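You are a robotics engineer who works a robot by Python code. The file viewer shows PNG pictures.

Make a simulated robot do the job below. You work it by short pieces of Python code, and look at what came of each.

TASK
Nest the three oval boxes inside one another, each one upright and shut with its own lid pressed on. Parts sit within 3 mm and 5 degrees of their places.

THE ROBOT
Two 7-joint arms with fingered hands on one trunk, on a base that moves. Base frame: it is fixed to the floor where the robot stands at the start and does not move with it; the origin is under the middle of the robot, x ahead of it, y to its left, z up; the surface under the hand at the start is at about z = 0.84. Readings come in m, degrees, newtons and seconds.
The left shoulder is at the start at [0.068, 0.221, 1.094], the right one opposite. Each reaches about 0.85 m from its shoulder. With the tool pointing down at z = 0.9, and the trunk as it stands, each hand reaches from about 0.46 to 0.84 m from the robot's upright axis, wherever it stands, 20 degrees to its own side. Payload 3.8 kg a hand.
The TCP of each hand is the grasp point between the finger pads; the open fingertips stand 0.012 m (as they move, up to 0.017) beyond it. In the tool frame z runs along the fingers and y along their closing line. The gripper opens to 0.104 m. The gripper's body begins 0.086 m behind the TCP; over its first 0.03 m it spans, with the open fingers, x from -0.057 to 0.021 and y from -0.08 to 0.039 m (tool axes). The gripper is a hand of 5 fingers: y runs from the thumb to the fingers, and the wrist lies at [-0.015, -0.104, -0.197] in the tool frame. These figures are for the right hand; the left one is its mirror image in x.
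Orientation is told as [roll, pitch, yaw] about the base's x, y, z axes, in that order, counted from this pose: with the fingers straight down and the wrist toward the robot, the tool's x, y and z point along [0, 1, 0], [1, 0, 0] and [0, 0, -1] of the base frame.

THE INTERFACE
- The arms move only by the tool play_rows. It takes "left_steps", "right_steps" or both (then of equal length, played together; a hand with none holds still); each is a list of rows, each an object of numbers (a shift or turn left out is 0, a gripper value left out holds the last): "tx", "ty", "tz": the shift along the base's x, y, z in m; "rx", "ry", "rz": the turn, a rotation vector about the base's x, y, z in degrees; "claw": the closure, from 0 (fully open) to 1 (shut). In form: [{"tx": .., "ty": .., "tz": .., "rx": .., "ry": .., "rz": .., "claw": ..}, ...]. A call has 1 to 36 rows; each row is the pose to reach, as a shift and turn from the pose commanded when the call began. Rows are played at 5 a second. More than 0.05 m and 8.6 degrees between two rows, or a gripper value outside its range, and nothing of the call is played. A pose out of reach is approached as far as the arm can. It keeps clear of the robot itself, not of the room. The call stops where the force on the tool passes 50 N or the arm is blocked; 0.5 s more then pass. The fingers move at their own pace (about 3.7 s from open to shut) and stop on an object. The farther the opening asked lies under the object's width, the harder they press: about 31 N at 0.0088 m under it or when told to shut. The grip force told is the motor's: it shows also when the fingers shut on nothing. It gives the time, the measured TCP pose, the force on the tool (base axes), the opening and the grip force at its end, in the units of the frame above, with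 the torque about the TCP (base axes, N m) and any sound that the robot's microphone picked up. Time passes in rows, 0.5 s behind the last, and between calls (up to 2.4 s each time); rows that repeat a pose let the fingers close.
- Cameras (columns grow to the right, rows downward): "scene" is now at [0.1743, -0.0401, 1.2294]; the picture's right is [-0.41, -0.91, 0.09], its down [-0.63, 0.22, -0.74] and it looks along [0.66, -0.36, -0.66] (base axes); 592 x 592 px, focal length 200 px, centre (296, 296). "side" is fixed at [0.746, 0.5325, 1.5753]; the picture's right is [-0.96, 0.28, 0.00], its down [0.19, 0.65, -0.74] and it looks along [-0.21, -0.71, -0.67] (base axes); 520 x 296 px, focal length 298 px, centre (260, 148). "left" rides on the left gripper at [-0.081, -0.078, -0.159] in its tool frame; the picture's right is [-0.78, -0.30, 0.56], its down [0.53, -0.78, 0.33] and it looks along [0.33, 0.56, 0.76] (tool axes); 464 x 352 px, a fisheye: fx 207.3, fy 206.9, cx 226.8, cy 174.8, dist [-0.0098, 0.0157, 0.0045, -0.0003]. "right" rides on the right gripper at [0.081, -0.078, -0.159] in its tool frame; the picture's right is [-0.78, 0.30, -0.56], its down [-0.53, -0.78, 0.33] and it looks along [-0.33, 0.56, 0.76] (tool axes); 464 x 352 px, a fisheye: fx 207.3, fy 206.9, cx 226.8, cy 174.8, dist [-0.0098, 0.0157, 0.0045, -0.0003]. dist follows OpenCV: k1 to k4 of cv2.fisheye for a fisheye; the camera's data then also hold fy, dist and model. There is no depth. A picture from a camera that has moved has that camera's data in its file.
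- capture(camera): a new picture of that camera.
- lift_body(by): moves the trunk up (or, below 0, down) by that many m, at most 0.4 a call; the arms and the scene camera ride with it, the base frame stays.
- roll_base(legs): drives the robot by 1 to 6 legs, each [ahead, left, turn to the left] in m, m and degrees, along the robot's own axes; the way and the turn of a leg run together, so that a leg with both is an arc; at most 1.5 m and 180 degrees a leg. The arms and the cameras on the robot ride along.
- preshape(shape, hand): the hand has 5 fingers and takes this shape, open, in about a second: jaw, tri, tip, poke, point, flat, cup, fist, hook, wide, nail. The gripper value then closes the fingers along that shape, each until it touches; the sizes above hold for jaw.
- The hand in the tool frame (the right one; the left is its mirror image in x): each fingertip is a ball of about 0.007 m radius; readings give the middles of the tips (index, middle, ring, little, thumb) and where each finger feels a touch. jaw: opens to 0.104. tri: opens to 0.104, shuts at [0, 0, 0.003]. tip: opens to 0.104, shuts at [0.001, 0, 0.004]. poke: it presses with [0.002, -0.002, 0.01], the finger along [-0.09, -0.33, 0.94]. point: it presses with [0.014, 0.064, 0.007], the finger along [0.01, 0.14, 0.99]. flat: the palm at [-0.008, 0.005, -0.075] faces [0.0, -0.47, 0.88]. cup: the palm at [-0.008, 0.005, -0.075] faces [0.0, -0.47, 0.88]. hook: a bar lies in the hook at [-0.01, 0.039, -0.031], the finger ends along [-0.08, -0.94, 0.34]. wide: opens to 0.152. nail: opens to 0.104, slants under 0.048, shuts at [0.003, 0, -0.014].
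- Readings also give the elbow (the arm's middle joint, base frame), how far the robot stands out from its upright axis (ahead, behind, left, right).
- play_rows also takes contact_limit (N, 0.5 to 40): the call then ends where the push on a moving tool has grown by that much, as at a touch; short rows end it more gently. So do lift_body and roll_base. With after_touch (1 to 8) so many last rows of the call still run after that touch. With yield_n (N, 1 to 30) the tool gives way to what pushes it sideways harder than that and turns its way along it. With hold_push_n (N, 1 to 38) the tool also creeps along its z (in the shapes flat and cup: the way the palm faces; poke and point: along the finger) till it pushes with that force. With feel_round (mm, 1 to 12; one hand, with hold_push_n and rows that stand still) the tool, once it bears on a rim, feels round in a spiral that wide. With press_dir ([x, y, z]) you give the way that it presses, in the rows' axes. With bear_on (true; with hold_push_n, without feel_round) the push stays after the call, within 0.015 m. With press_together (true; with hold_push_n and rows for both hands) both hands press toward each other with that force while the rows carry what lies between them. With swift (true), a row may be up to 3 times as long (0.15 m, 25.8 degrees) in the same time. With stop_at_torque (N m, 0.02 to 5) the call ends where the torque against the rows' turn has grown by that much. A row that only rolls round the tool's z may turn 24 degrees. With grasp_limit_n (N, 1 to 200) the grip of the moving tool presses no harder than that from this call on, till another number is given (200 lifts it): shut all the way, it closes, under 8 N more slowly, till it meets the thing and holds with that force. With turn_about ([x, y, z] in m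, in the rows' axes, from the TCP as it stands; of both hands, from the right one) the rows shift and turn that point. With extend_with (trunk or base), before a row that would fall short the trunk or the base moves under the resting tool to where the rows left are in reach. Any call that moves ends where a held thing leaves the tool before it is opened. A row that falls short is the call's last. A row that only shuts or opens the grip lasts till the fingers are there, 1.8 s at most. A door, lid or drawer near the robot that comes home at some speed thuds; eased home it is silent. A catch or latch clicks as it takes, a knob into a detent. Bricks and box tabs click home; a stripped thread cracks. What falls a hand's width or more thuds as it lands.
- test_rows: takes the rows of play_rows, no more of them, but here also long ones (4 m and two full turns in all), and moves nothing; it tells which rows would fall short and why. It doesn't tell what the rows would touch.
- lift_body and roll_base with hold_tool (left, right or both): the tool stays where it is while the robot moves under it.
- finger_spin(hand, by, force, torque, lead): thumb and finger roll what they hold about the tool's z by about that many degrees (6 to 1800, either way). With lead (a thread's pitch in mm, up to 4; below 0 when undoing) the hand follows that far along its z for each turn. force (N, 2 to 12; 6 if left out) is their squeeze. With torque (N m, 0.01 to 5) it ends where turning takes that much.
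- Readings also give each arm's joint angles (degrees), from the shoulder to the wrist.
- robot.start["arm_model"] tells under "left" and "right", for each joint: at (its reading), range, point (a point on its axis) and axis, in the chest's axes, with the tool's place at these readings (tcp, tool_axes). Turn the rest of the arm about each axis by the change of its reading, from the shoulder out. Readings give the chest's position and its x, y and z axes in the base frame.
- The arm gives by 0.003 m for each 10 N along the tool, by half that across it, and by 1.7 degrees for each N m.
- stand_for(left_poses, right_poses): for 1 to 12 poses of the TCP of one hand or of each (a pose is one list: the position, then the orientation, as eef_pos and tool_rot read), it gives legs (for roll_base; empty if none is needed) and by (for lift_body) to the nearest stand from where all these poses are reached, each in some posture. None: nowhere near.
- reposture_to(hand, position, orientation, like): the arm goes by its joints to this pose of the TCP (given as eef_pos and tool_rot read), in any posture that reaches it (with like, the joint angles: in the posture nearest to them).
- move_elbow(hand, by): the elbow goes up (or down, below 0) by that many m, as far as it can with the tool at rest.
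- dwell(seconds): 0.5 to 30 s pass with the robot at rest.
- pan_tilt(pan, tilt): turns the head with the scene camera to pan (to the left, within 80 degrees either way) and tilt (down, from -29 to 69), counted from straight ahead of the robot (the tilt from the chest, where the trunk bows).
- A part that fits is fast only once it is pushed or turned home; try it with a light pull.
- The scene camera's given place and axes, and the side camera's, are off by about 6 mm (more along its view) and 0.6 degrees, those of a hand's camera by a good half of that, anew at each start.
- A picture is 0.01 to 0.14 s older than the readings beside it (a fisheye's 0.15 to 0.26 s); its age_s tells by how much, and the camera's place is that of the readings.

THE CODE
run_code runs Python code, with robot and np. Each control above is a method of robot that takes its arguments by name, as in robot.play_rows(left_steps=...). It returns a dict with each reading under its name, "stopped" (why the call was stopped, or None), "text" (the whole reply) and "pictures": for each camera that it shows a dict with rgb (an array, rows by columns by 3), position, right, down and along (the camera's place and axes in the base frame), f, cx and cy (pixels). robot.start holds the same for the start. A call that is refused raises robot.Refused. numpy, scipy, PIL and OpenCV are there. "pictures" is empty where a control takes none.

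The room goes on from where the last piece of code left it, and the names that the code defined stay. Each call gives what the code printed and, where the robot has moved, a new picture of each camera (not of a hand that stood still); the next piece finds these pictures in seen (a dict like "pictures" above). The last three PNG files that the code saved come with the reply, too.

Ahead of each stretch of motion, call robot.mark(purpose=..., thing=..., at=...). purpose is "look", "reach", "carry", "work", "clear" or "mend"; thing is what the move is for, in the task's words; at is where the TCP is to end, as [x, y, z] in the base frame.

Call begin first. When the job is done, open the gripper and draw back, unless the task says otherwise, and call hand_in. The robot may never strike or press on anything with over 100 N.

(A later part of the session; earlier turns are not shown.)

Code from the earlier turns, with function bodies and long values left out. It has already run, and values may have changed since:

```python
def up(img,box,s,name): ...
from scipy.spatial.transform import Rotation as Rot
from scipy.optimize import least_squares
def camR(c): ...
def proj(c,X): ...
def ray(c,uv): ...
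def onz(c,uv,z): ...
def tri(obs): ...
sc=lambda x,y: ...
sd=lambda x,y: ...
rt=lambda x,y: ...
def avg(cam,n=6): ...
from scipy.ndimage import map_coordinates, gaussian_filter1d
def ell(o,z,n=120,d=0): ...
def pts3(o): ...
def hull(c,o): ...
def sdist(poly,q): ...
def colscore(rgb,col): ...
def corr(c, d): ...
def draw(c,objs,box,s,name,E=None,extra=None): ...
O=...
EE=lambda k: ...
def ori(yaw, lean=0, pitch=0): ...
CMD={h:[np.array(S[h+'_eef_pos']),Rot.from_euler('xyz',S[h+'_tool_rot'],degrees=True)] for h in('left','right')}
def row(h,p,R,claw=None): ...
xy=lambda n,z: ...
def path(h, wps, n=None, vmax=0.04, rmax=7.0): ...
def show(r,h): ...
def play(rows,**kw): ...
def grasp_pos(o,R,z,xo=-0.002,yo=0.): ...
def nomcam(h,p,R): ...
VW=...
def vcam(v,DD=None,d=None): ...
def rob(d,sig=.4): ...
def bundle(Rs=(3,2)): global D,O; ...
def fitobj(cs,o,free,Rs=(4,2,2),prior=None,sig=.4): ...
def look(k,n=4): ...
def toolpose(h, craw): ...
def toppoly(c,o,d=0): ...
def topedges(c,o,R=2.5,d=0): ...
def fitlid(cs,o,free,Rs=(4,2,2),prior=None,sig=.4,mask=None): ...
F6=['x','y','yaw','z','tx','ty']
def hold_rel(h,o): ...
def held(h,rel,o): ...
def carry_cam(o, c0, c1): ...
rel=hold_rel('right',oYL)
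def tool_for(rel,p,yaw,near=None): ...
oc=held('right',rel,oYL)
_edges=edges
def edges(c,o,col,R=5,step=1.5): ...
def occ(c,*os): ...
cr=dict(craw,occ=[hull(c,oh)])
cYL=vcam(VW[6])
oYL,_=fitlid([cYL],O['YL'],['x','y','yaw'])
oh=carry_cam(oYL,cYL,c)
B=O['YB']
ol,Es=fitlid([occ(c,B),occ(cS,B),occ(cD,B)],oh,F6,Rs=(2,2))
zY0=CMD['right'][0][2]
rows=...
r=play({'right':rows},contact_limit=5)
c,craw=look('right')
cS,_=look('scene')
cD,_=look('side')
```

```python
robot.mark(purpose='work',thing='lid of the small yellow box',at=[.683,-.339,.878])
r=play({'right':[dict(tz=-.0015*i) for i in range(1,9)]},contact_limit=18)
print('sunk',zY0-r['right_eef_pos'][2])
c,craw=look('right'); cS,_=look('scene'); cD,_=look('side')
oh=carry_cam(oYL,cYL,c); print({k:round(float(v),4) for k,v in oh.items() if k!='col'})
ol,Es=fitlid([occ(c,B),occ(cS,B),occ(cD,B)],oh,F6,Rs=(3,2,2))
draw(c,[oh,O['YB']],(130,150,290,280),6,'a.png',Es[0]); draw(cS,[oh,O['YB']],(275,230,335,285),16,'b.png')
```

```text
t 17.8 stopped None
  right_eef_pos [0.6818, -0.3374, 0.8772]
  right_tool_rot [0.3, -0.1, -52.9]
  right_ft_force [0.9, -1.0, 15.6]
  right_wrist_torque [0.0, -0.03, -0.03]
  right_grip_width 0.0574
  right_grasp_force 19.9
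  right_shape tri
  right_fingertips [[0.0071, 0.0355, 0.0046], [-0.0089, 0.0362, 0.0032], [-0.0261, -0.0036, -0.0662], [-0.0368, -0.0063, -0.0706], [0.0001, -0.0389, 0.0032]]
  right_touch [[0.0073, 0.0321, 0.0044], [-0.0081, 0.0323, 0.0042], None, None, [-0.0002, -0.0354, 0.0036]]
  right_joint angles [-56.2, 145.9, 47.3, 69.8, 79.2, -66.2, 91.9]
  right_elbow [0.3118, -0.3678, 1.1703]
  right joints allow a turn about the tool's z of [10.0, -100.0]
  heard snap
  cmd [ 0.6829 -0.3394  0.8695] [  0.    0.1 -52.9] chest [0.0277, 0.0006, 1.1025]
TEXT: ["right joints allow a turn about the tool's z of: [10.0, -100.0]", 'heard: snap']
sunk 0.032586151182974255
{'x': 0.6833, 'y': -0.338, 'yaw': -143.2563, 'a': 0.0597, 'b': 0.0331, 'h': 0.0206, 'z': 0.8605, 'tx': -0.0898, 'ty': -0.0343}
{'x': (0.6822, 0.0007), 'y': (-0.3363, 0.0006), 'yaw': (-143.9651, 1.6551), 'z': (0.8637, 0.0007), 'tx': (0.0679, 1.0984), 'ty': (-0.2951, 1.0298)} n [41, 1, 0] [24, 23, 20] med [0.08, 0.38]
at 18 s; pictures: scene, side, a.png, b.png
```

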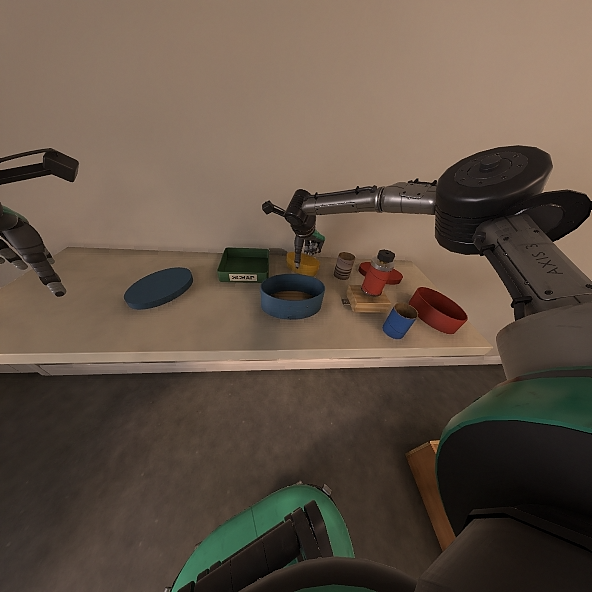

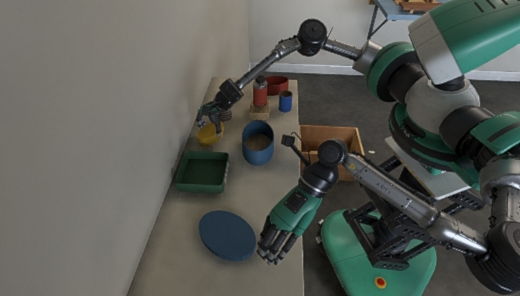

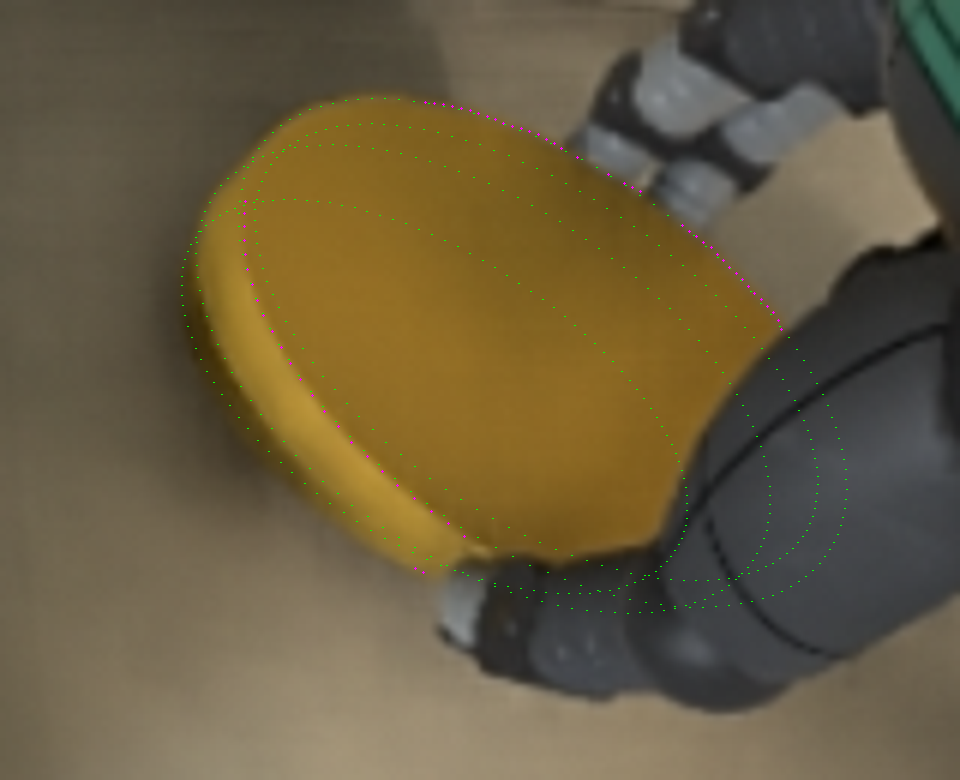

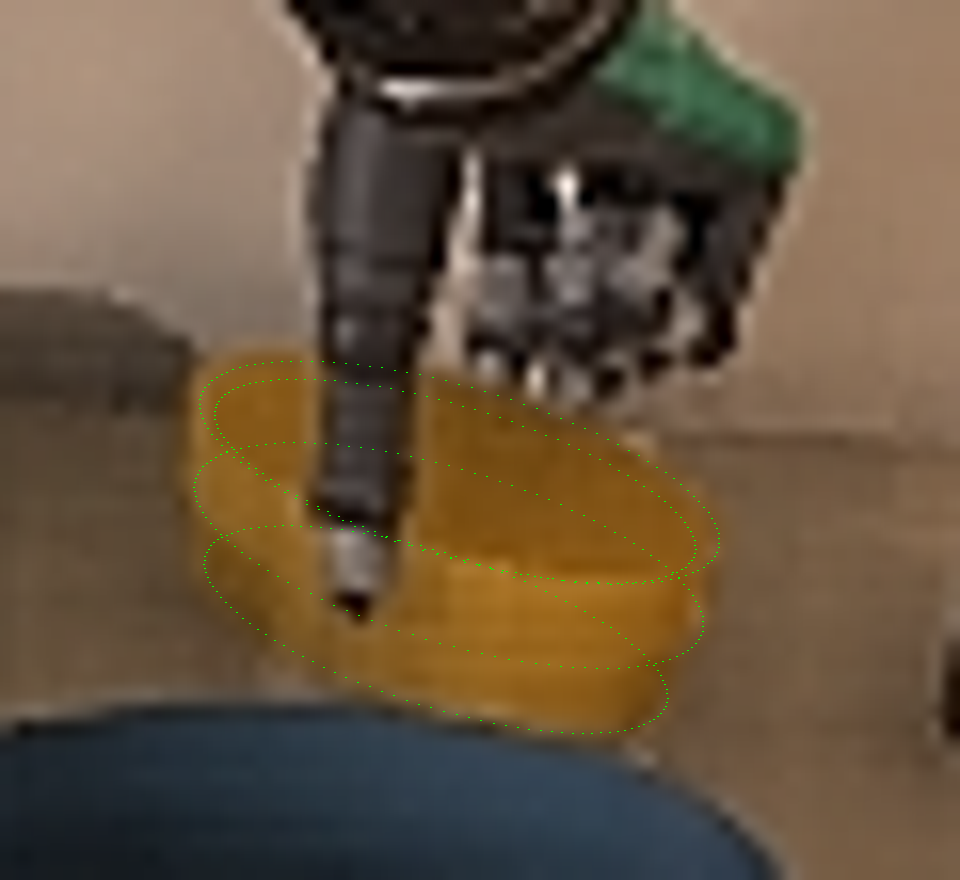

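```python
RB=O['RB']
robot.mark(purpose='carry',thing='shut small yellow box',at=[float(RB['x']),float(RB['y']),.90])
p0,Rr=CMD['right']
r=play({'right':path('right',[([p0[0],p0[1],.915],Rr)],vmax=.014)})
c,craw=look('right'); cS,_=look('scene'); cD,_=look('side')
oh=carry_cam(oYL,cYL,c); print({k:round(float(v),4) for k,v in oh.items() if k!='col'})
ob=dict(O['YB'],x=oh['x'],y=oh['y'],z=oh['z']-.020)
ol,Es=fitlid([occ(c,ob),occ(cS,ob),occ(cD,ob)],oh,F6,Rs=(3,2,2))
ob,Eb=fitobj([occ(c,ol),occ(cS,ol),occ(cD,ol)],dict(ob,x=ol['x'],y=ol['y']),['z'])
draw(cS,[ol,ob],(275,225,335,285),14,'b.png',Eb[1]); draw(cD,[ol,ob],(185,100,235,155),14,'c.png',Eb[2])
```

```text
t 19.1 stopped None
  right_eef_pos [0.6815, -0.338, 0.9128]
  right_tool_rot [0.0, 0.3, -52.8]
  right_ft_force [0.9, 1.1, -0.3]
  right_wrist_torque [-0.01, 0.01, -0.01]
  right_grip_width 0.0577
  right_grasp_force 20.4
  right_shape tri
  right_fingertips [[0.0091, 0.0363, 0.0038], [-0.0089, 0.0362, 0.0032], [-0.0261, -0.0036, -0.0662], [-0.0368, -0.0063, -0.0706], [0.0001, -0.0389, 0.0032]]
  right_touch [[0.0096, 0.0317, 0.0038], [-0.0084, 0.0316, 0.0038], None, None, [0.0005, -0.0351, 0.0032]]
  right_joint angles [-52.5, 145.3, 48.2, 70.2, 81.3, -69.4, 88.7]
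  right_elbow [0.304, -0.3708, 1.1886]
  right joints allow a turn about the tool's z of [10.0, -110.0]
  cmd [ 0.6829 -0.3394  0.915 ] [  0.    0.1 -52.9] chest [0.0293, -0.0005, 1.1016]
TEXT: ["right joints allow a turn about the tool's z of: [10.0, -110.0]"]
{'x': 0.6828, 'y': -0.3381, 'yaw': -143.0816, 'a': 0.0597, 'b': 0.0331, 'h': 0.0206, 'z': 0.8969, 'tx': 0.0126, 'ty': 0.4401}
{'x': (0.6826, 0.0004), 'y': (-0.3378, 0.0005), 'yaw': (-143.3305, 0.9208), 'z': (0.897, 0.0007), 'tx': (-0.6534, 0.6533), 'ty': (-0.9808, 0.6687)} n [69, 0, 0] [25, 23, 22] med [0.11]
{'z': (0.8715, 0.0005)} n [49, 18, 15] med [0.35, 0.42, 0.36]
at 19 s; pictures: scene, right, side, b.png, c.png
```

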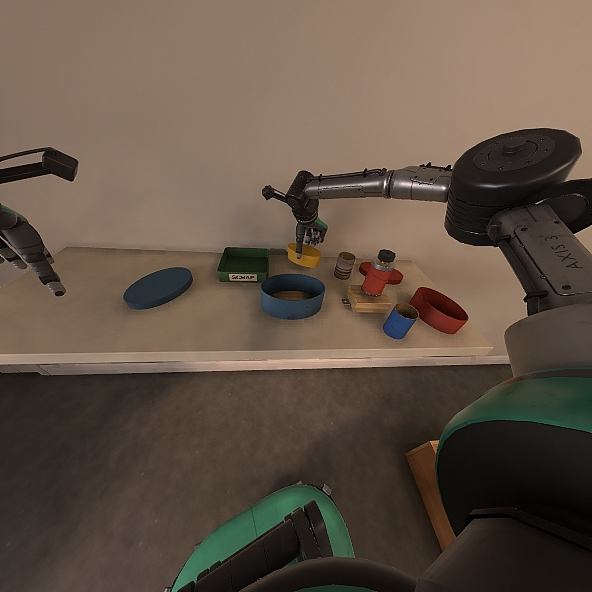

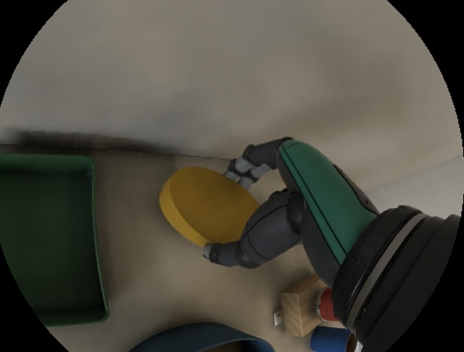

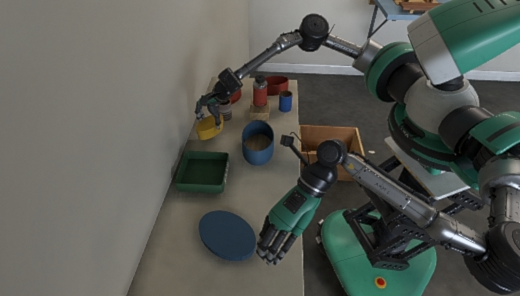

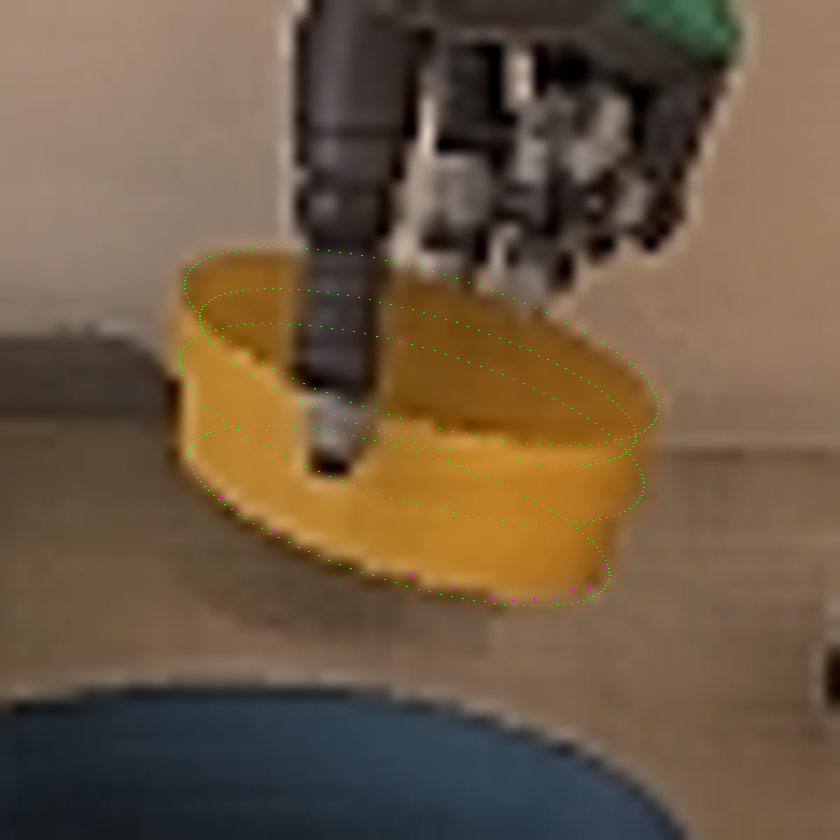

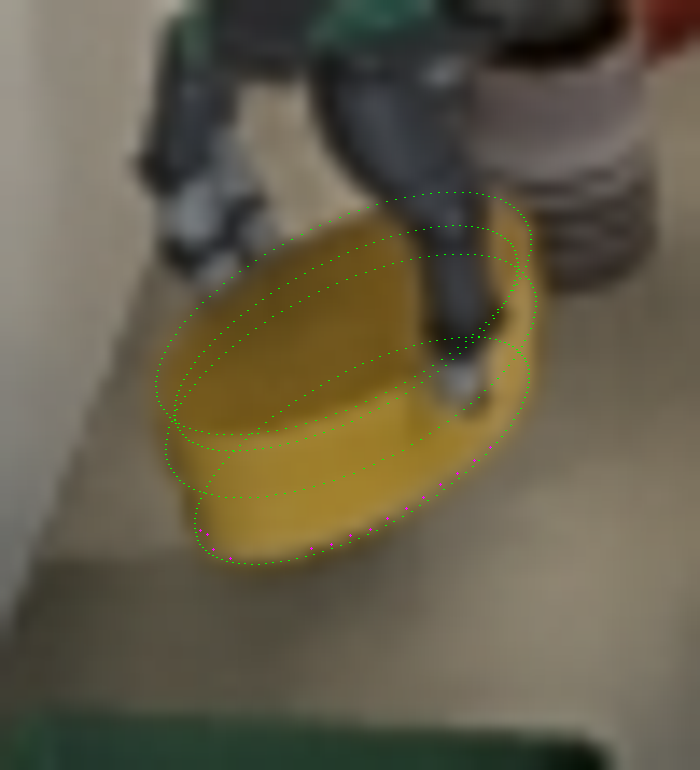

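```python
def pair(o,bx,ld):
    # o: pose of the box bottom, o['g'] = lid's lower edge over the box bottom
    b=dict(O[bx],**{k:o[k] for k in F6}); n=Rot.from_rotvec(np.radians([o['tx'],o['ty'],0])).apply([0,0,o['g']])
    l=dict(O[ld],**{k:o[k] for k in F6}); l['x']+=n[0]; l['y']+=n[1]; l['z']+=n[2]; return b,l
def fitpair(cs,o,bx,ld,free,Rs=(3,2,2),prior=None):
    o=dict(o); o0=dict(o); xs=np.array([1 if k in('yaw','tx','ty') else .001 for k in free])
    for R in Rs:
        b,l=pair(o,bx,ld); Es=[];Ts=[]
        for c in cs:
            e1=edges(c,b,b['col'],R); e2=edges(c,l,b['col'],R); hb,hl=hull(c,b),hull(c,l)
            if len(e1): e1=e1[sdist(hb,e1)<sdist(hl,e1)]
            if len(e2): e2=e2[sdist(hb,e2)>=sdist(hl,e2)]
            Es.append(np.vstack([e1,e2])); Ts.append(topedges(c,l))
        def res(p):
            oo=dict(o,**dict(zip(free,p))); b,l=pair(oo,bx,ld)
            r=[rob(np.minimum(sdist(hull(c,b),e),sdist(hull(c,l),e))) for c,e in zip(cs,Es) if len(e)>3]
            r+=[rob(sdist(toppoly(c,l),e)) for c,e in zip(cs,Ts) if len(e)>3]
            if prior: r.append([(oo[k]-o0[k])/s for k,s in prior.items()])
            return np.concatenate(r)
        s=least_squares(res,[o[k] for k in free],x_scale=xs); o.update(zip(free,s.x))
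    sdv=np.sqrt(np.diag(np.linalg.pinv(s.jac.T@s.jac)))
    print({k:(round(float(o[k]),4),round(float(d),4)) for k,d in zip(free,sdv)},'n',[len(e) for e in Es],[len(e) for e in Ts])
    return o,[np.vstack([a,b]) for a,b in zip(Es,Ts)]
op=dict(x=.6826,y=-.3378,yaw=36.7,z=.874,tx=0,ty=0,g=.022)
fitpair([cS,cD],op,'YB','YL',['x','y','z','g'])
fitpair([c],op,'YB','YL',F6+['g'])
op,Es=fitpair([c,cS,cD],op,'YB','YL',F6+['g'])
pp=pair(op,'YB','YL')
draw(c,pp,(140,150,290,280),7,'a.png',Es[0]);draw(cS,pp,(275,225,335,285),14,'b.png',Es[1]); draw(cD,pp,(185,100,235,155),14,'c.png',Es[2])
```

```text
{'x': (0.6822, 0.0008), 'y': (-0.3368, 0.0009), 'z': (0.8742, 0.0011), 'g': (0.0226, 0.0008)} n [48, 36] [24, 22]
{'x': (0.6816, 0.0004), 'y': (-0.3355, 0.0013), 'yaw': (36.473, 0.731), 'z': (0.8774, 0.0039), 'tx': (0.6713, 1.0517), 'ty': (0.0883, 0.5256), 'g': (0.0226, 0.0026)} n [126] [24]
{'x': (0.6821, 0.0003), 'y': (-0.3369, 0.0003), 'yaw': (36.1906, 0.4526), 'z': (0.8735, 0.0008), 'tx': (-0.0319, 0.3428), 'ty': (-0.0845, 0.4451), 'g': (0.0245, 0.0007)} n [125, 50, 34] [25, 24, 22]
at 19 s; pictures: a.png, b.png, c.png
```

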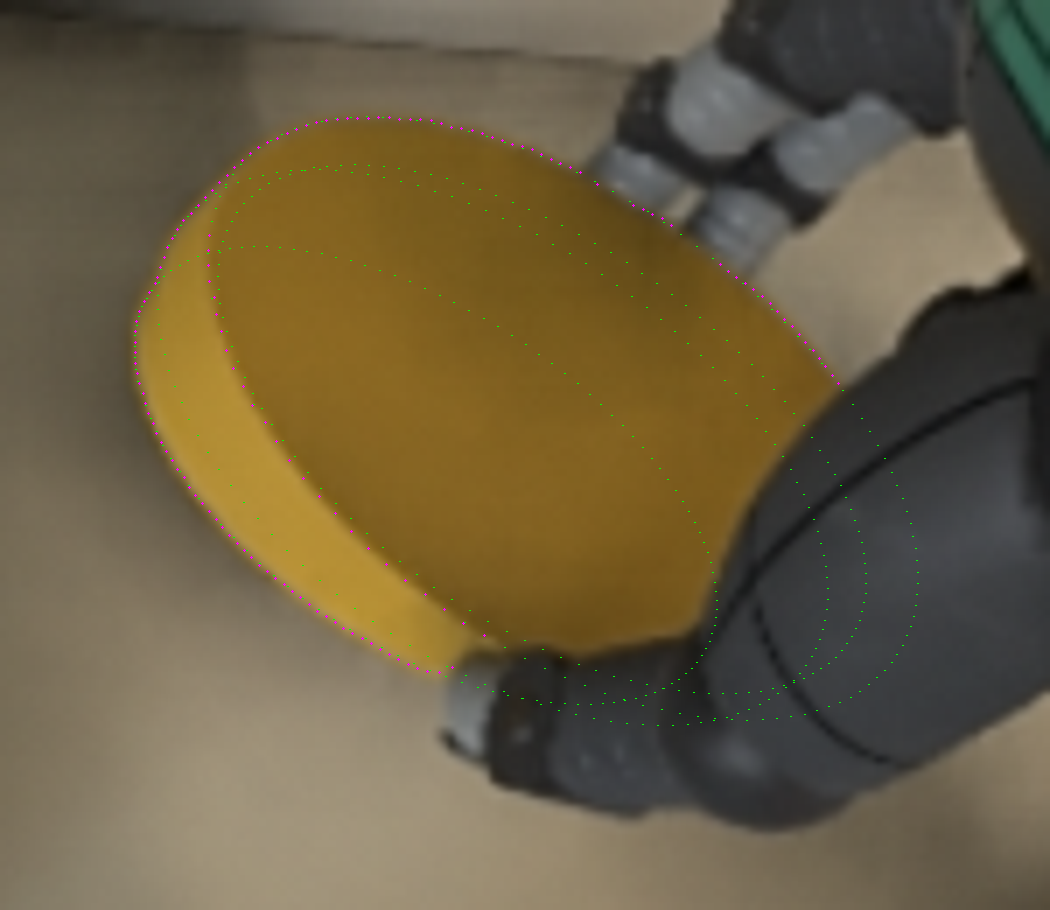

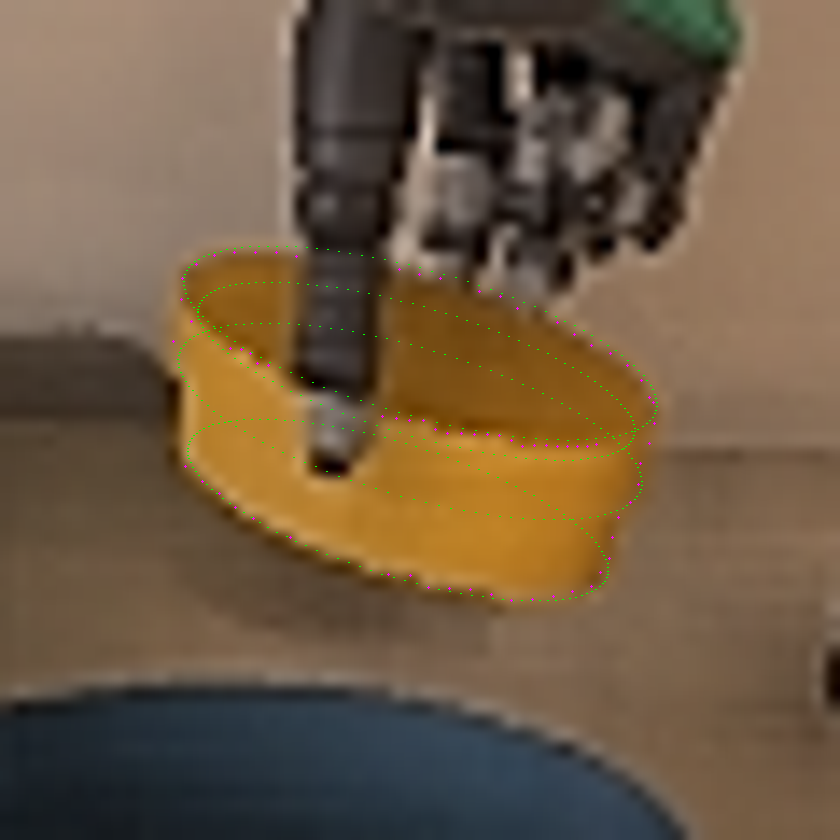

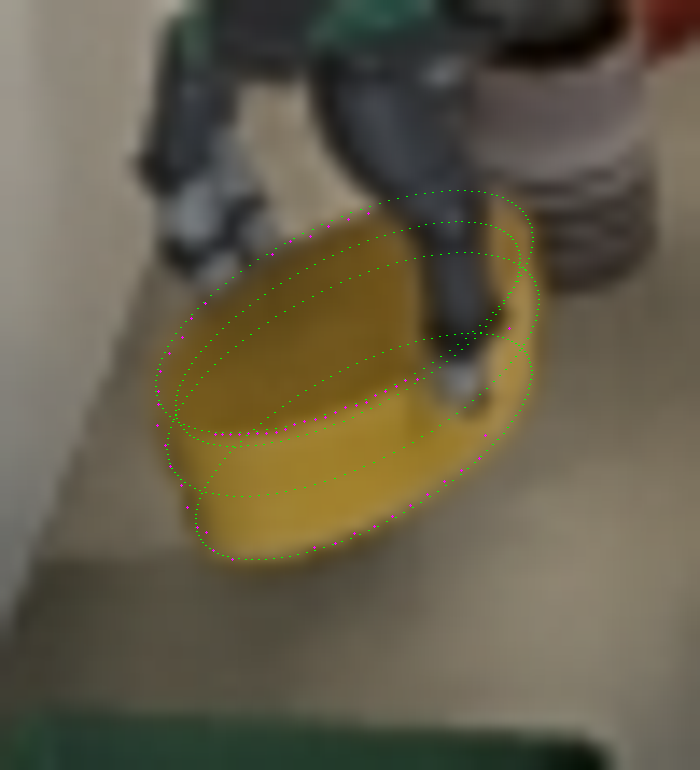

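```python
def floorpts(c,o,zf=.005,w=.003):
    X=ell(o,o['z']+zf,120,-w); p=proj(c,X); t=np.roll(p,-1,0)-np.roll(p,1,0); n=np.stack([t[:,1],-t[:,0]],1); n/=np.linalg.norm(n,axis=1)[:,None]
    n*=np.sign(np.sum(n*(p-p.mean(0)),1))[:,None]
    vis=sdist(toppoly(c,o,-w),p)<-4; img=np.asarray(c['rgb'],float); out=[]; rr=np.arange(-3,3.01,.2)
    for pi,ni in zip(p[vis],n[vis]):
        q=pi+rr[:,None]*ni
        if q[:,1].max()>img.shape[0]-1: continue
        pr=np.stack([map_coordinates(img[...,k],[q[:,1],q[:,0]],order=1) for k in range(3)],1)
        g=np.linalg.norm(gaussian_filter1d(pr,2,axis=0,order=1,mode='nearest'),axis=1)**3; out.append(pi+ni*(rr@g/g.sum()))
    return np.array(out)
for i,n in[(0,'BB'),(1,'BB'),(2,'BB'),(3,'BB'),(4,'BB')]:
    cc=vcam(VW[i]); o=O[n]; e=floorpts(cc,o); out=[]
    for w in(.002,.003,.004):
        s=least_squares(lambda p:rob(sdist(toppoly(cc,dict(o,h=p[0]),-w),e)),[.005],x_scale=[.001]); out.append(round(s.x[0],4))
    print(VW[i]['cam'],len(e),out)
```

```text
scene 27 [np.float64(0.004), np.float64(0.0049), np.float64(0.0057)]
side 33 [np.float64(0.0042), np.float64(0.0051), np.float64(0.0061)]
left 52 [np.float64(0.0037), np.float64(0.0055), np.float64(0.0072)]
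right 43 [np.float64(0.0046), np.float64(0.0061), np.float64(0.0075)]
right 14 [np.float64(0.0041), np.float64(0.0055), np.float64(0.007)]
at 19 s; pictures: none, as the robot has not moved
```

```python
CMD['right'][0]=np.array([.6818,-.338,.9138])
opY=dict(op,g=.023,z=op['z']+.0012,tx=0,ty=0); cY=c
rel=hold_rel('right',opY)
p,R=tool_for(rel,[RB['x'],RB['y'],RB['z']+RB['h']+.014],RB['yaw'],-88); print(p,R.as_euler('xyz',degrees=True))
p0,Rr=CMD['right']
rr=path('right',[([.672,-.35,.99],ori(-54)),([.61,-.47,1.02],ori(-60)),([.55,-.57,1.02],ori(-68)),([.45,-.605,1.015],ori(-78)),(p+[.008,0,.045],ori(-87)),(p,R)])
t=robot.test_rows(right_steps=rr)['text']; print(len(rr),t)
if t.startswith('every row'): r=play({'right':rr})
```

```text
[ 0.3533 -0.5974  0.9453] [  0.      0.1   -87.434]
19 every row is in reach
right fingertips at the last pose, as now bent (base frame): [[0.365, -0.633, 0.941], [0.347, -0.634, 0.941], [0.329, -0.595, 1.011], [0.317, -0.594, 1.016], [0.352, -0.558, 0.943]]
t 23.4 stopped None
  right_eef_pos [0.3541, -0.5977, 0.9441]
  right_tool_rot [0.1, 0.3, -87.2]
  right_ft_force [-0.1, 0.3, -0.5]
  right_wrist_torque [0.02, 0.0, 0.04]
  right_grip_width 0.0579
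  right_grasp_force 20.0
  right_shape tri
  right_fingertips [[0.0091, 0.0363, 0.0038], [-0.0089, 0.0362, 0.0032], [-0.0261, -0.0036, -0.0662], [-0.0368, -0.0063, -0.0706], [-0.0001, -0.0404, 0.0033]]
  right_touch [[0.0081, 0.0322, 0.003], [-0.0088, 0.0309, 0.0037], None, None, [0.001, -0.0344, 0.0025]]
  right_joint angles [-20.1, 66.9, 53.7, 115.0, 39.1, -112.1, 76.9]
  right_elbow [0.0308, -0.5001, 1.0071]
  right joints allow a turn about the tool's z of [10.0, -230.0]
  cmd [ 0.3533 -0.5974  0.9453] [  0.      0.1   -87.434] chest [0.0286, 0.0007, 1.1021]
TEXT: ["right joints allow a turn about the tool's z of: [10.0, -230.0]"]
at 23 s; pictures: scene, right, side
```

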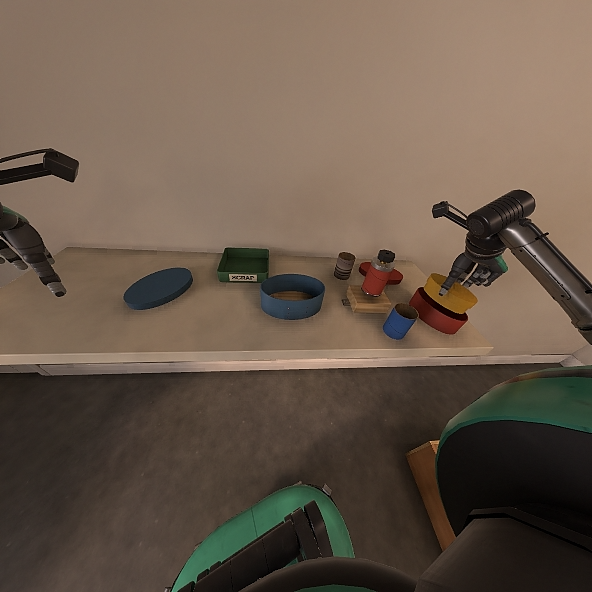

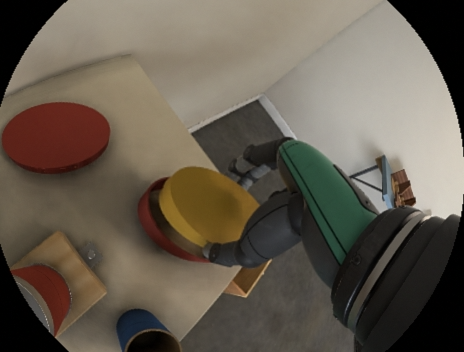

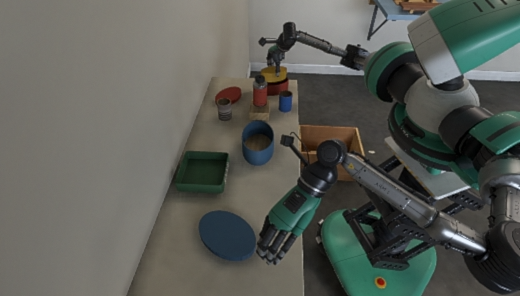

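```python
c,craw=look('right'); oh=carry_cam(opY,cY,c); pp=pair(oh,'YB','YL')
VW.append(dict(cam='right',c=dict(craw,occ=[hull(c,o) for o in pp]),objs=['RB','RL'],d=np.zeros(6)))
bundle(); print({n:len(e) for n,e in VW[-1]['E'].items()})
c=dict(vcam(VW[-1]),occ=[]); cS,_=look('scene',6); cD,_=look('side',6); RB=O['RB']
oh=carry_cam(opY,cY,c); print({k:round(float(v),4) for k,v in oh.items() if k!='col'})
op,Es=fitpair([c,cS],oh,'YB','YL',F6)
fitpair([c],oh,'YB','YL',['x','y','yaw']); fitpair([cS],oh,'YB','YL',['x','y','yaw'])
pp=pair(op,'YB','YL')
print('RB'); fitobj([occ(c,*pp)],RB,['x','y','yaw']); fitobj([occ(cS,*pp)],RB,['x','y','yaw'])
draw(c,list(pp)+[RB,O['RL']],(0,90,290,280),5,'a.png',np.vstack([Es[0]]+list(VW[-1]['E'].values())));draw(cS,list(pp)+[RB],(400,255,490,340),11,'b.png',Es[1])
```

```text
cost 77.248528001295 2204
BB {'x': 0.5307, 'y': -0.231, 'yaw': 72.3138, 'a': 0.0843, 'b': 0.0563, 'h': 0.0658, 'z': 0.8409}
YB {'x': 0.6834, 'y': -0.3377, 'yaw': 36.7318, 'a': 0.0558, 'b': 0.0287, 'h': 0.0377, 'z': 0.8409}
RB {'x': 0.3539, 'y': -0.5971, 'yaw': 1.5258, 'a': 0.0707, 'b': 0.0432, 'h': 0.0507, 'z': 0.8409}
BL {'x': 0.7089, 'y': 0.0882, 'yaw': -52.6213, 'a': 0.088, 'b': 0.06, 'h': 0.0204, 'z': 0.8409}
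YL {'x': 0.5682, 'y': -0.0519, 'yaw': -41.4421, 'a': 0.0596, 'b': 0.0331, 'h': 0.0206, 'z': 0.8409}
RL {'x': 0.5663, 'y': -0.5909, 'yaw': 41.8136, 'a': 0.0747, 'b': 0.0472, 'h': 0.0186, 'z': 0.8409}
{'scene': array([ 0.0048,  0.0006, -0.002 ,  0.2274,  0.2817,  0.0146]), 'side': array([ 0.0011,  0.0032, -0.0037, -0.1153,  0.1363, -0.1759]), 'left': array([ 0.0002,  0.0007, -0.0022, -0.4907,  0.0112, -0.1339]), 'right': array([-0.0016,  0.001 , -0.0025,  0.099 ,  0.1541,  0.0714])}
[array([-0.0003,  0.0002,  0.0001, -0.1037, -0.0757,  0.0008]), array([-0.    ,  0.0002, -0.    , -0.08  ,  0.0088, -0.063 ]), array([ 0.0008,  0.0003, -0.0001,  0.0036,  0.0877,  0.0009]), array([ 0.0003, -0.0002, -0.0002,  0.0024,  0.0781, -0.0285]), array([-0.0009, -0.0003,  0.0002,  0.0789, -0.0665,  0.0991]), array([ 0.0002, -0.0001,  0.    ,  0.0245,  0.0369,  0.0069]), array([-0.0001,  0.0001, -0.0001, -0.0065, -0.035 , -0.0292])]
{'RB': 38, 'RL': 90}
{'x': 0.3564, 'y': -0.596, 'yaw': 1.8277, 'z': 0.9043, 'tx': 0.0438, 'ty': -0.2611, 'g': 0.023}
{'x': (0.3571, 0.0006), 'y': (-0.596, 0.0005), 'yaw': (1.9101, 0.8982), 'z': (0.9044, 0.0005), 'tx': (-0.036, 0.4569), 'ty': (-1.6378, 0.6279)} n [76, 50] [25, 30]
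{'x': (0.3561, 0.0002), 'y': (-0.596, 0.0002), 'yaw': (0.893, 0.4651)} n [72] [25]
{'x': (0.3546, 0.0005), 'y': (-0.5951, 0.0007), 'yaw': (0.275, 1.4011)} n [50] [30]
RB
{'x': (0.3542, 0.0003), 'y': (-0.5969, 0.0003), 'yaw': (2.0553, 0.7165)} n [51] med [0.1]
{'x': (0.3539, 0.0004), 'y': (-0.5965, 0.0007), 'yaw': (1.4758, 1.2939)} n [61] med [0.09]
at 23 s; pictures: a.png, b.png
```

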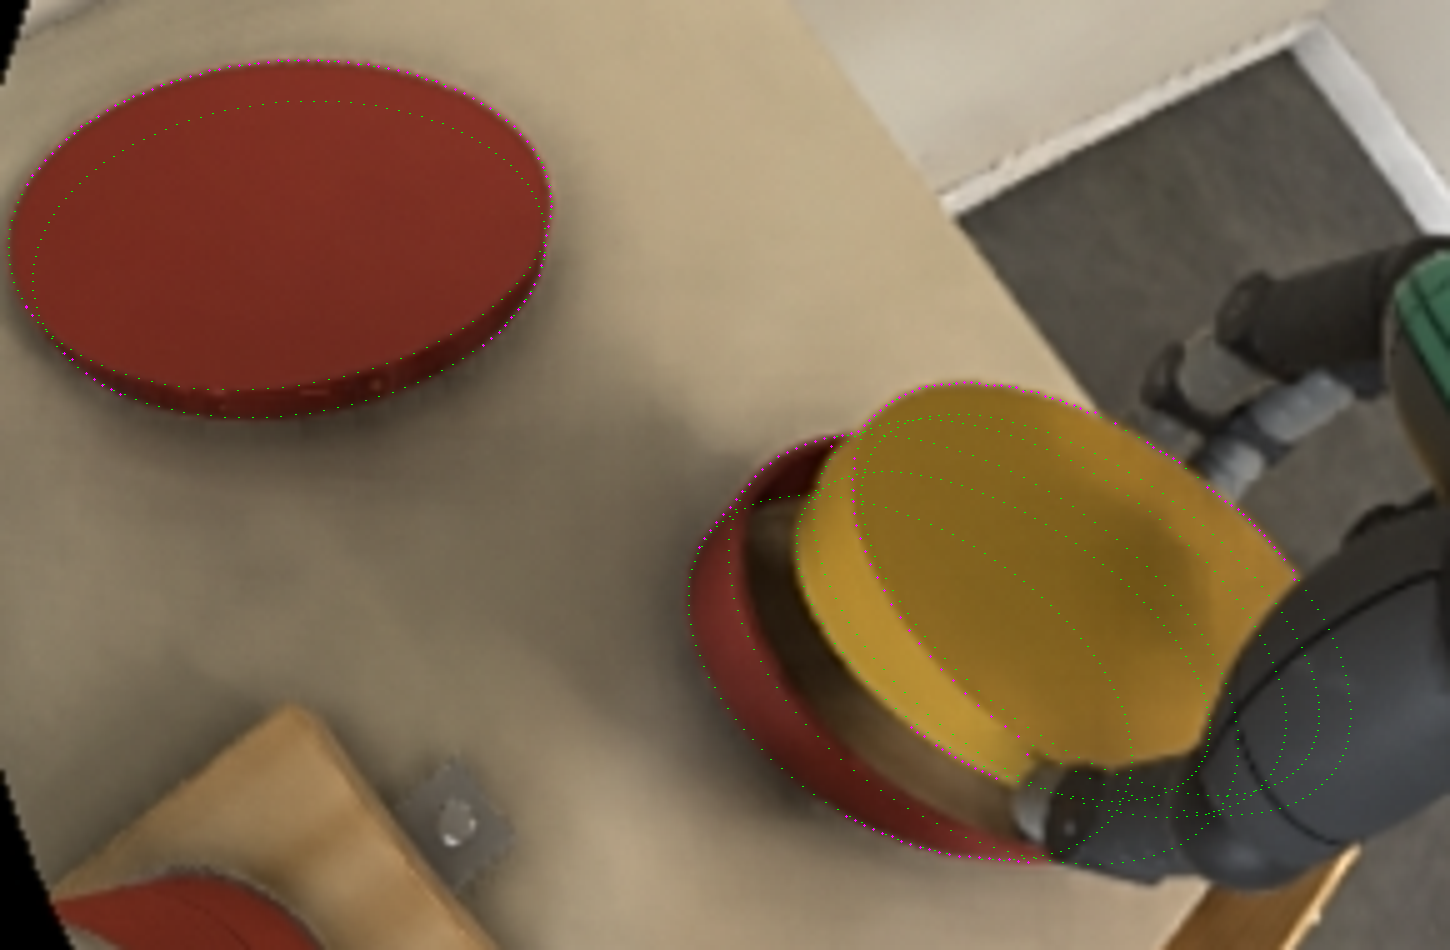

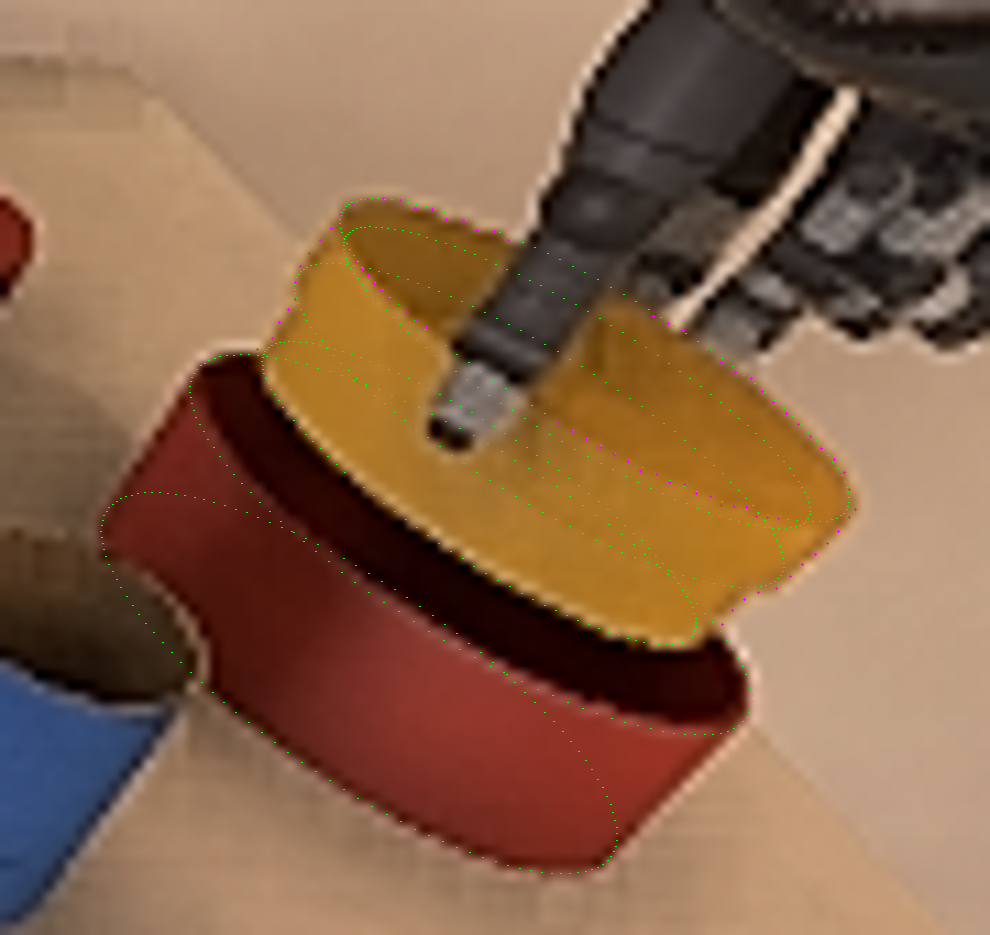

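```python
zs=[.005,.01,.015,.02,.025,.03,.034,.038,.041,.043,.045,.047,.049,.051,.053,.055,.057,.059]
rows=[dict(tx=-.002*min(1,(i+1)/3),ty=-.0012*min(1,(i+1)/3),tz=-z) for i,z in enumerate(zs)]
r=play({'right':rows},contact_limit=2.5)
c,craw=look('right'); cS,_=look('scene')
oh=carry_cam(opY,cY,c); print({k:round(float(v),4) for k,v in oh.items() if k!='col'})
op,Es=fitpair([c,cS],oh,'YB','YL',F6); pp=pair(op,'YB','YL')
print('RB'); fitobj([occ(c,*pp)],RB,['x','y','yaw']); fitobj([occ(cS,*pp)],RB,['x','y','yaw'])
draw(c,[pp[1],RB],(130,140,290,290),6,'a.png');draw(cS,[],(400,255,490,340),11,'b.png')
```

```text
t 26.3 stopped stopped in row 12 (right hand): the force on the tool changed by as much as was asked; the commanded pose now lies on the row's line, as far along as the tool got
  right_eef_pos [0.3528, -0.5999, 0.9037]
  right_tool_rot [0.2, 0.2, -87.2]
  right_ft_force [-0.7, -0.6, 1.3]
  right_wrist_torque [-0.03, -0.06, -0.01]
  right_grip_width 0.0573
  right_grasp_force 20.2
  right_shape tri
  right_fingertips [[0.0091, 0.0363, 0.0038], [-0.009, 0.0349, 0.005], [-0.0261, -0.0036, -0.0662], [-0.0368, -0.0063, -0.0706], [-0.0001, -0.0404, 0.0033]]
  right_touch [[0.0087, 0.0327, 0.0057], [-0.0083, 0.0315, 0.0043], None, None, [0.001, -0.0348, 0.0031]]
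  right_joint angles [-23.3, 63.6, 51.3, 115.8, 36.6, -107.3, 78.9]
  right_elbow [0.0219, -0.4936, 0.993]
  right joints allow a turn about the tool's z of [30.0, -240.0]
  stopped in row 12 (right hand) the force on the tool changed by as much as was asked; the commanded pose now lies on the row's line, as far along as the tool got
  cmd [ 0.3528 -0.5999  0.9037] [  0.2   0.2 -87.2] chest [0.0287, 0.0013, 1.1019]
TEXT: ["right joints allow a turn about the tool's z of: [30.0, -240.0]", "stopped in row 12 (right hand): the force on the tool changed by as much as was asked; the commanded pose now lies on the row's line, as far along as the tool got"]
{'x': 0.3537, 'y': -0.5967, 'yaw': 1.7035, 'z': 0.8652, 'tx': -0.0545, 'ty': -0.2271, 'g': 0.023}
{'x': (0.3545, 0.0009), 'y': (-0.5982, 0.0006), 'yaw': (1.1057, 1.5437), 'z': (0.8641, 0.0006), 'tx': (-1.1432, 0.5675), 'ty': (-0.9571, 1.0428)} n [48, 35] [17, 30]
RB
{'x': (0.3535, 0.0002), 'y': (-0.5963, 0.0002), 'yaw': (0.6955, 0.5626)} n [54] med [0.11]
{'x': (0.3538, 0.0004), 'y': (-0.5965, 0.0008), 'yaw': (1.382, 1.4218)} n [58] med [0.07]
at 26 s; pictures: scene, right, side, a.png, b.png
```

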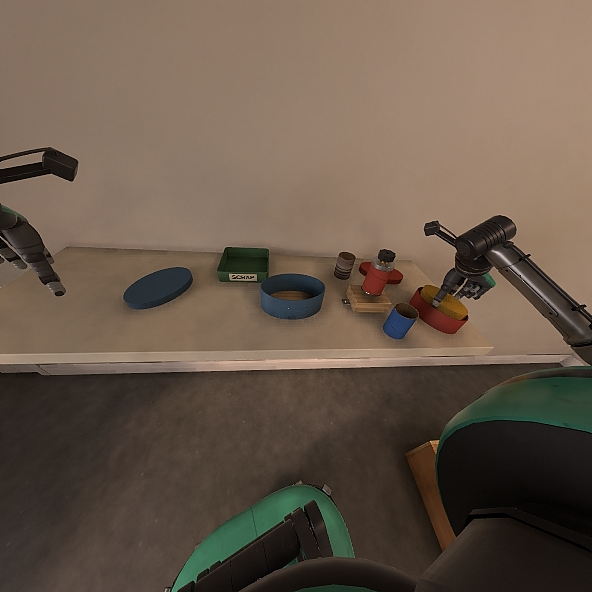

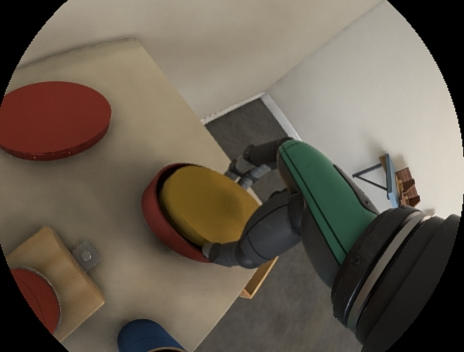

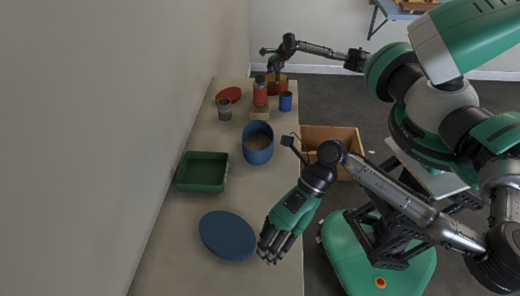

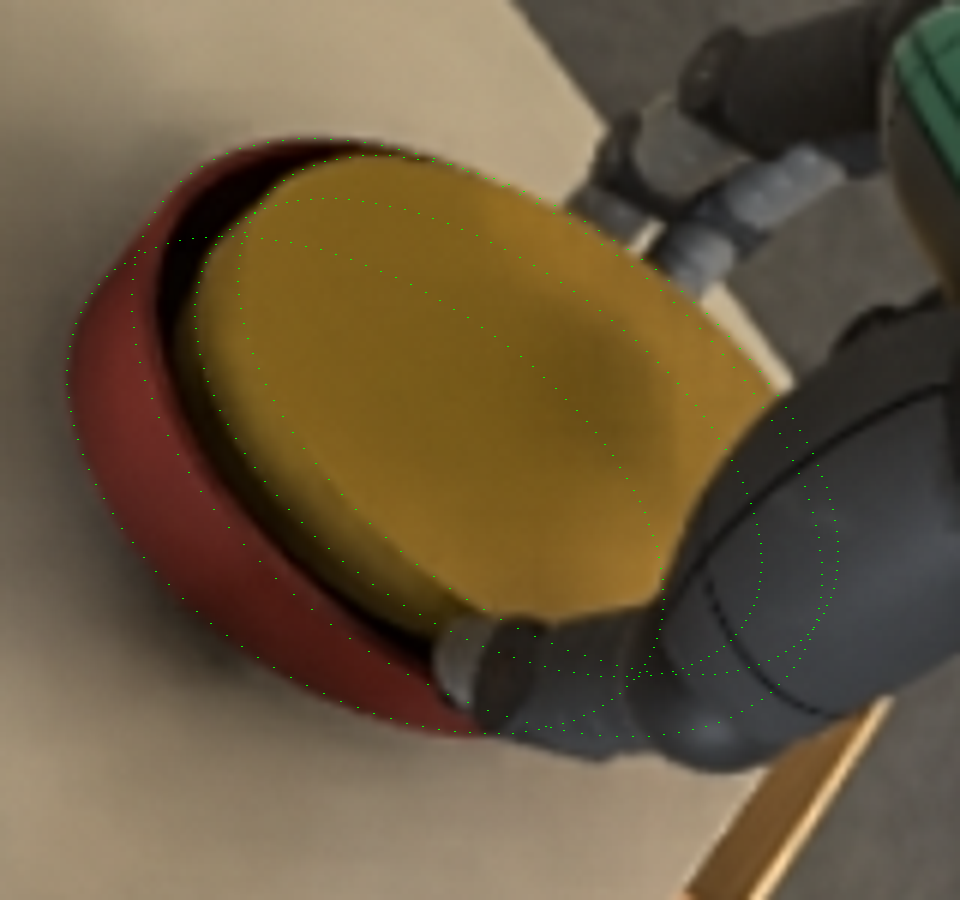

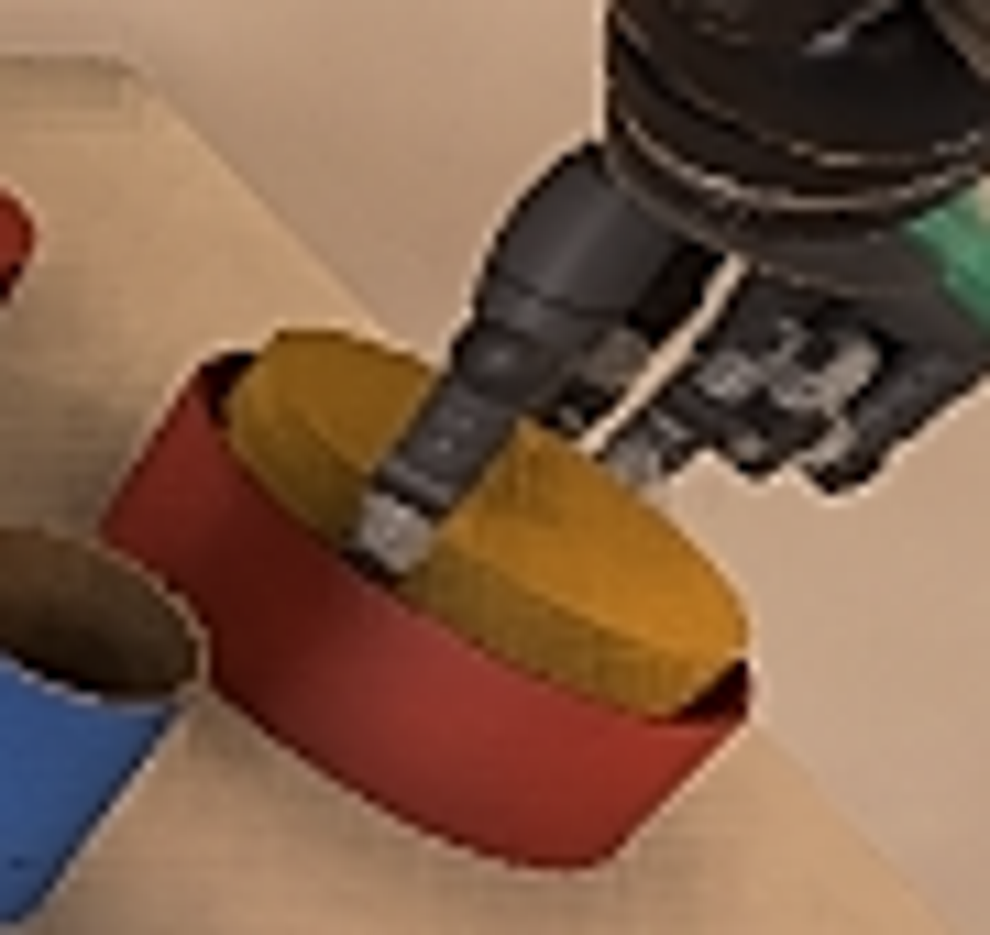

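```python
robot.mark(purpose='clear',thing='shut small yellow box',at=[.353,-.5995,.95])
rows=[dict(tz=.001,ty=.0005,claw=.44),dict(tz=.0015,ty=.0005,claw=.40),dict(tz=.0015,ty=.0005,claw=.36),dict(tz=.002,ty=.0005,claw=.32),dict(tz=.0025,ty=.0005,claw=.28),dict(tz=.004,ty=.0005,claw=.24),dict(tz=.01,claw=.19),dict(tz=.022,claw=.14),dict(tz=.037,claw=.09),dict(tz=.046,claw=.04)]
r=play({'right':rows})
c,craw=look('right'); cS,_=look('scene')
ly=dict(O['YL'],x=RB['x'],y=RB['y'],yaw=RB['yaw'],z=RB['z']+.0045+.0225)
draw(c,[ly,RB],(120,150,280,290),6,'a.png');draw(cS,[ly,RB],(400,255,490,340),11,'b.png')
```

```text
t 28.9 stopped None
  right_eef_pos [0.3535, -0.5982, 0.9496]
  right_tool_rot [0.2, 0.3, -87.2]
  right_ft_force [0.3, 0.0, -0.2]
  right_wrist_torque [0.01, 0.0, -0.02]
  right_grip_width 0.0998
  right_grasp_force 0.1
  right_shape tri
  right_fingertips [[0.0093, 0.0558, 0.0028], [-0.0081, 0.0569, 0.004], [-0.0261, -0.0065, -0.0543], [-0.036, -0.0074, -0.0616], [0.0001, -0.0585, 0.0015]]
  right_joint angles [-19.8, 67.1, 54.5, 114.9, 39.4, -112.8, 76.3]
  right_elbow [0.0357, -0.4974, 1.0059]
  right joints allow a turn about the tool's z of [10.0, -230.0]
  cmd [ 0.3528 -0.5999  0.9497] [  0.2   0.2 -87.2] chest [0.0289, 0.0011, 1.1019]
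TEXT: ["right joints allow a turn about the tool's z of: [10.0, -230.0]"]
at 29 s; pictures: scene, right, side, a.png, b.png
```

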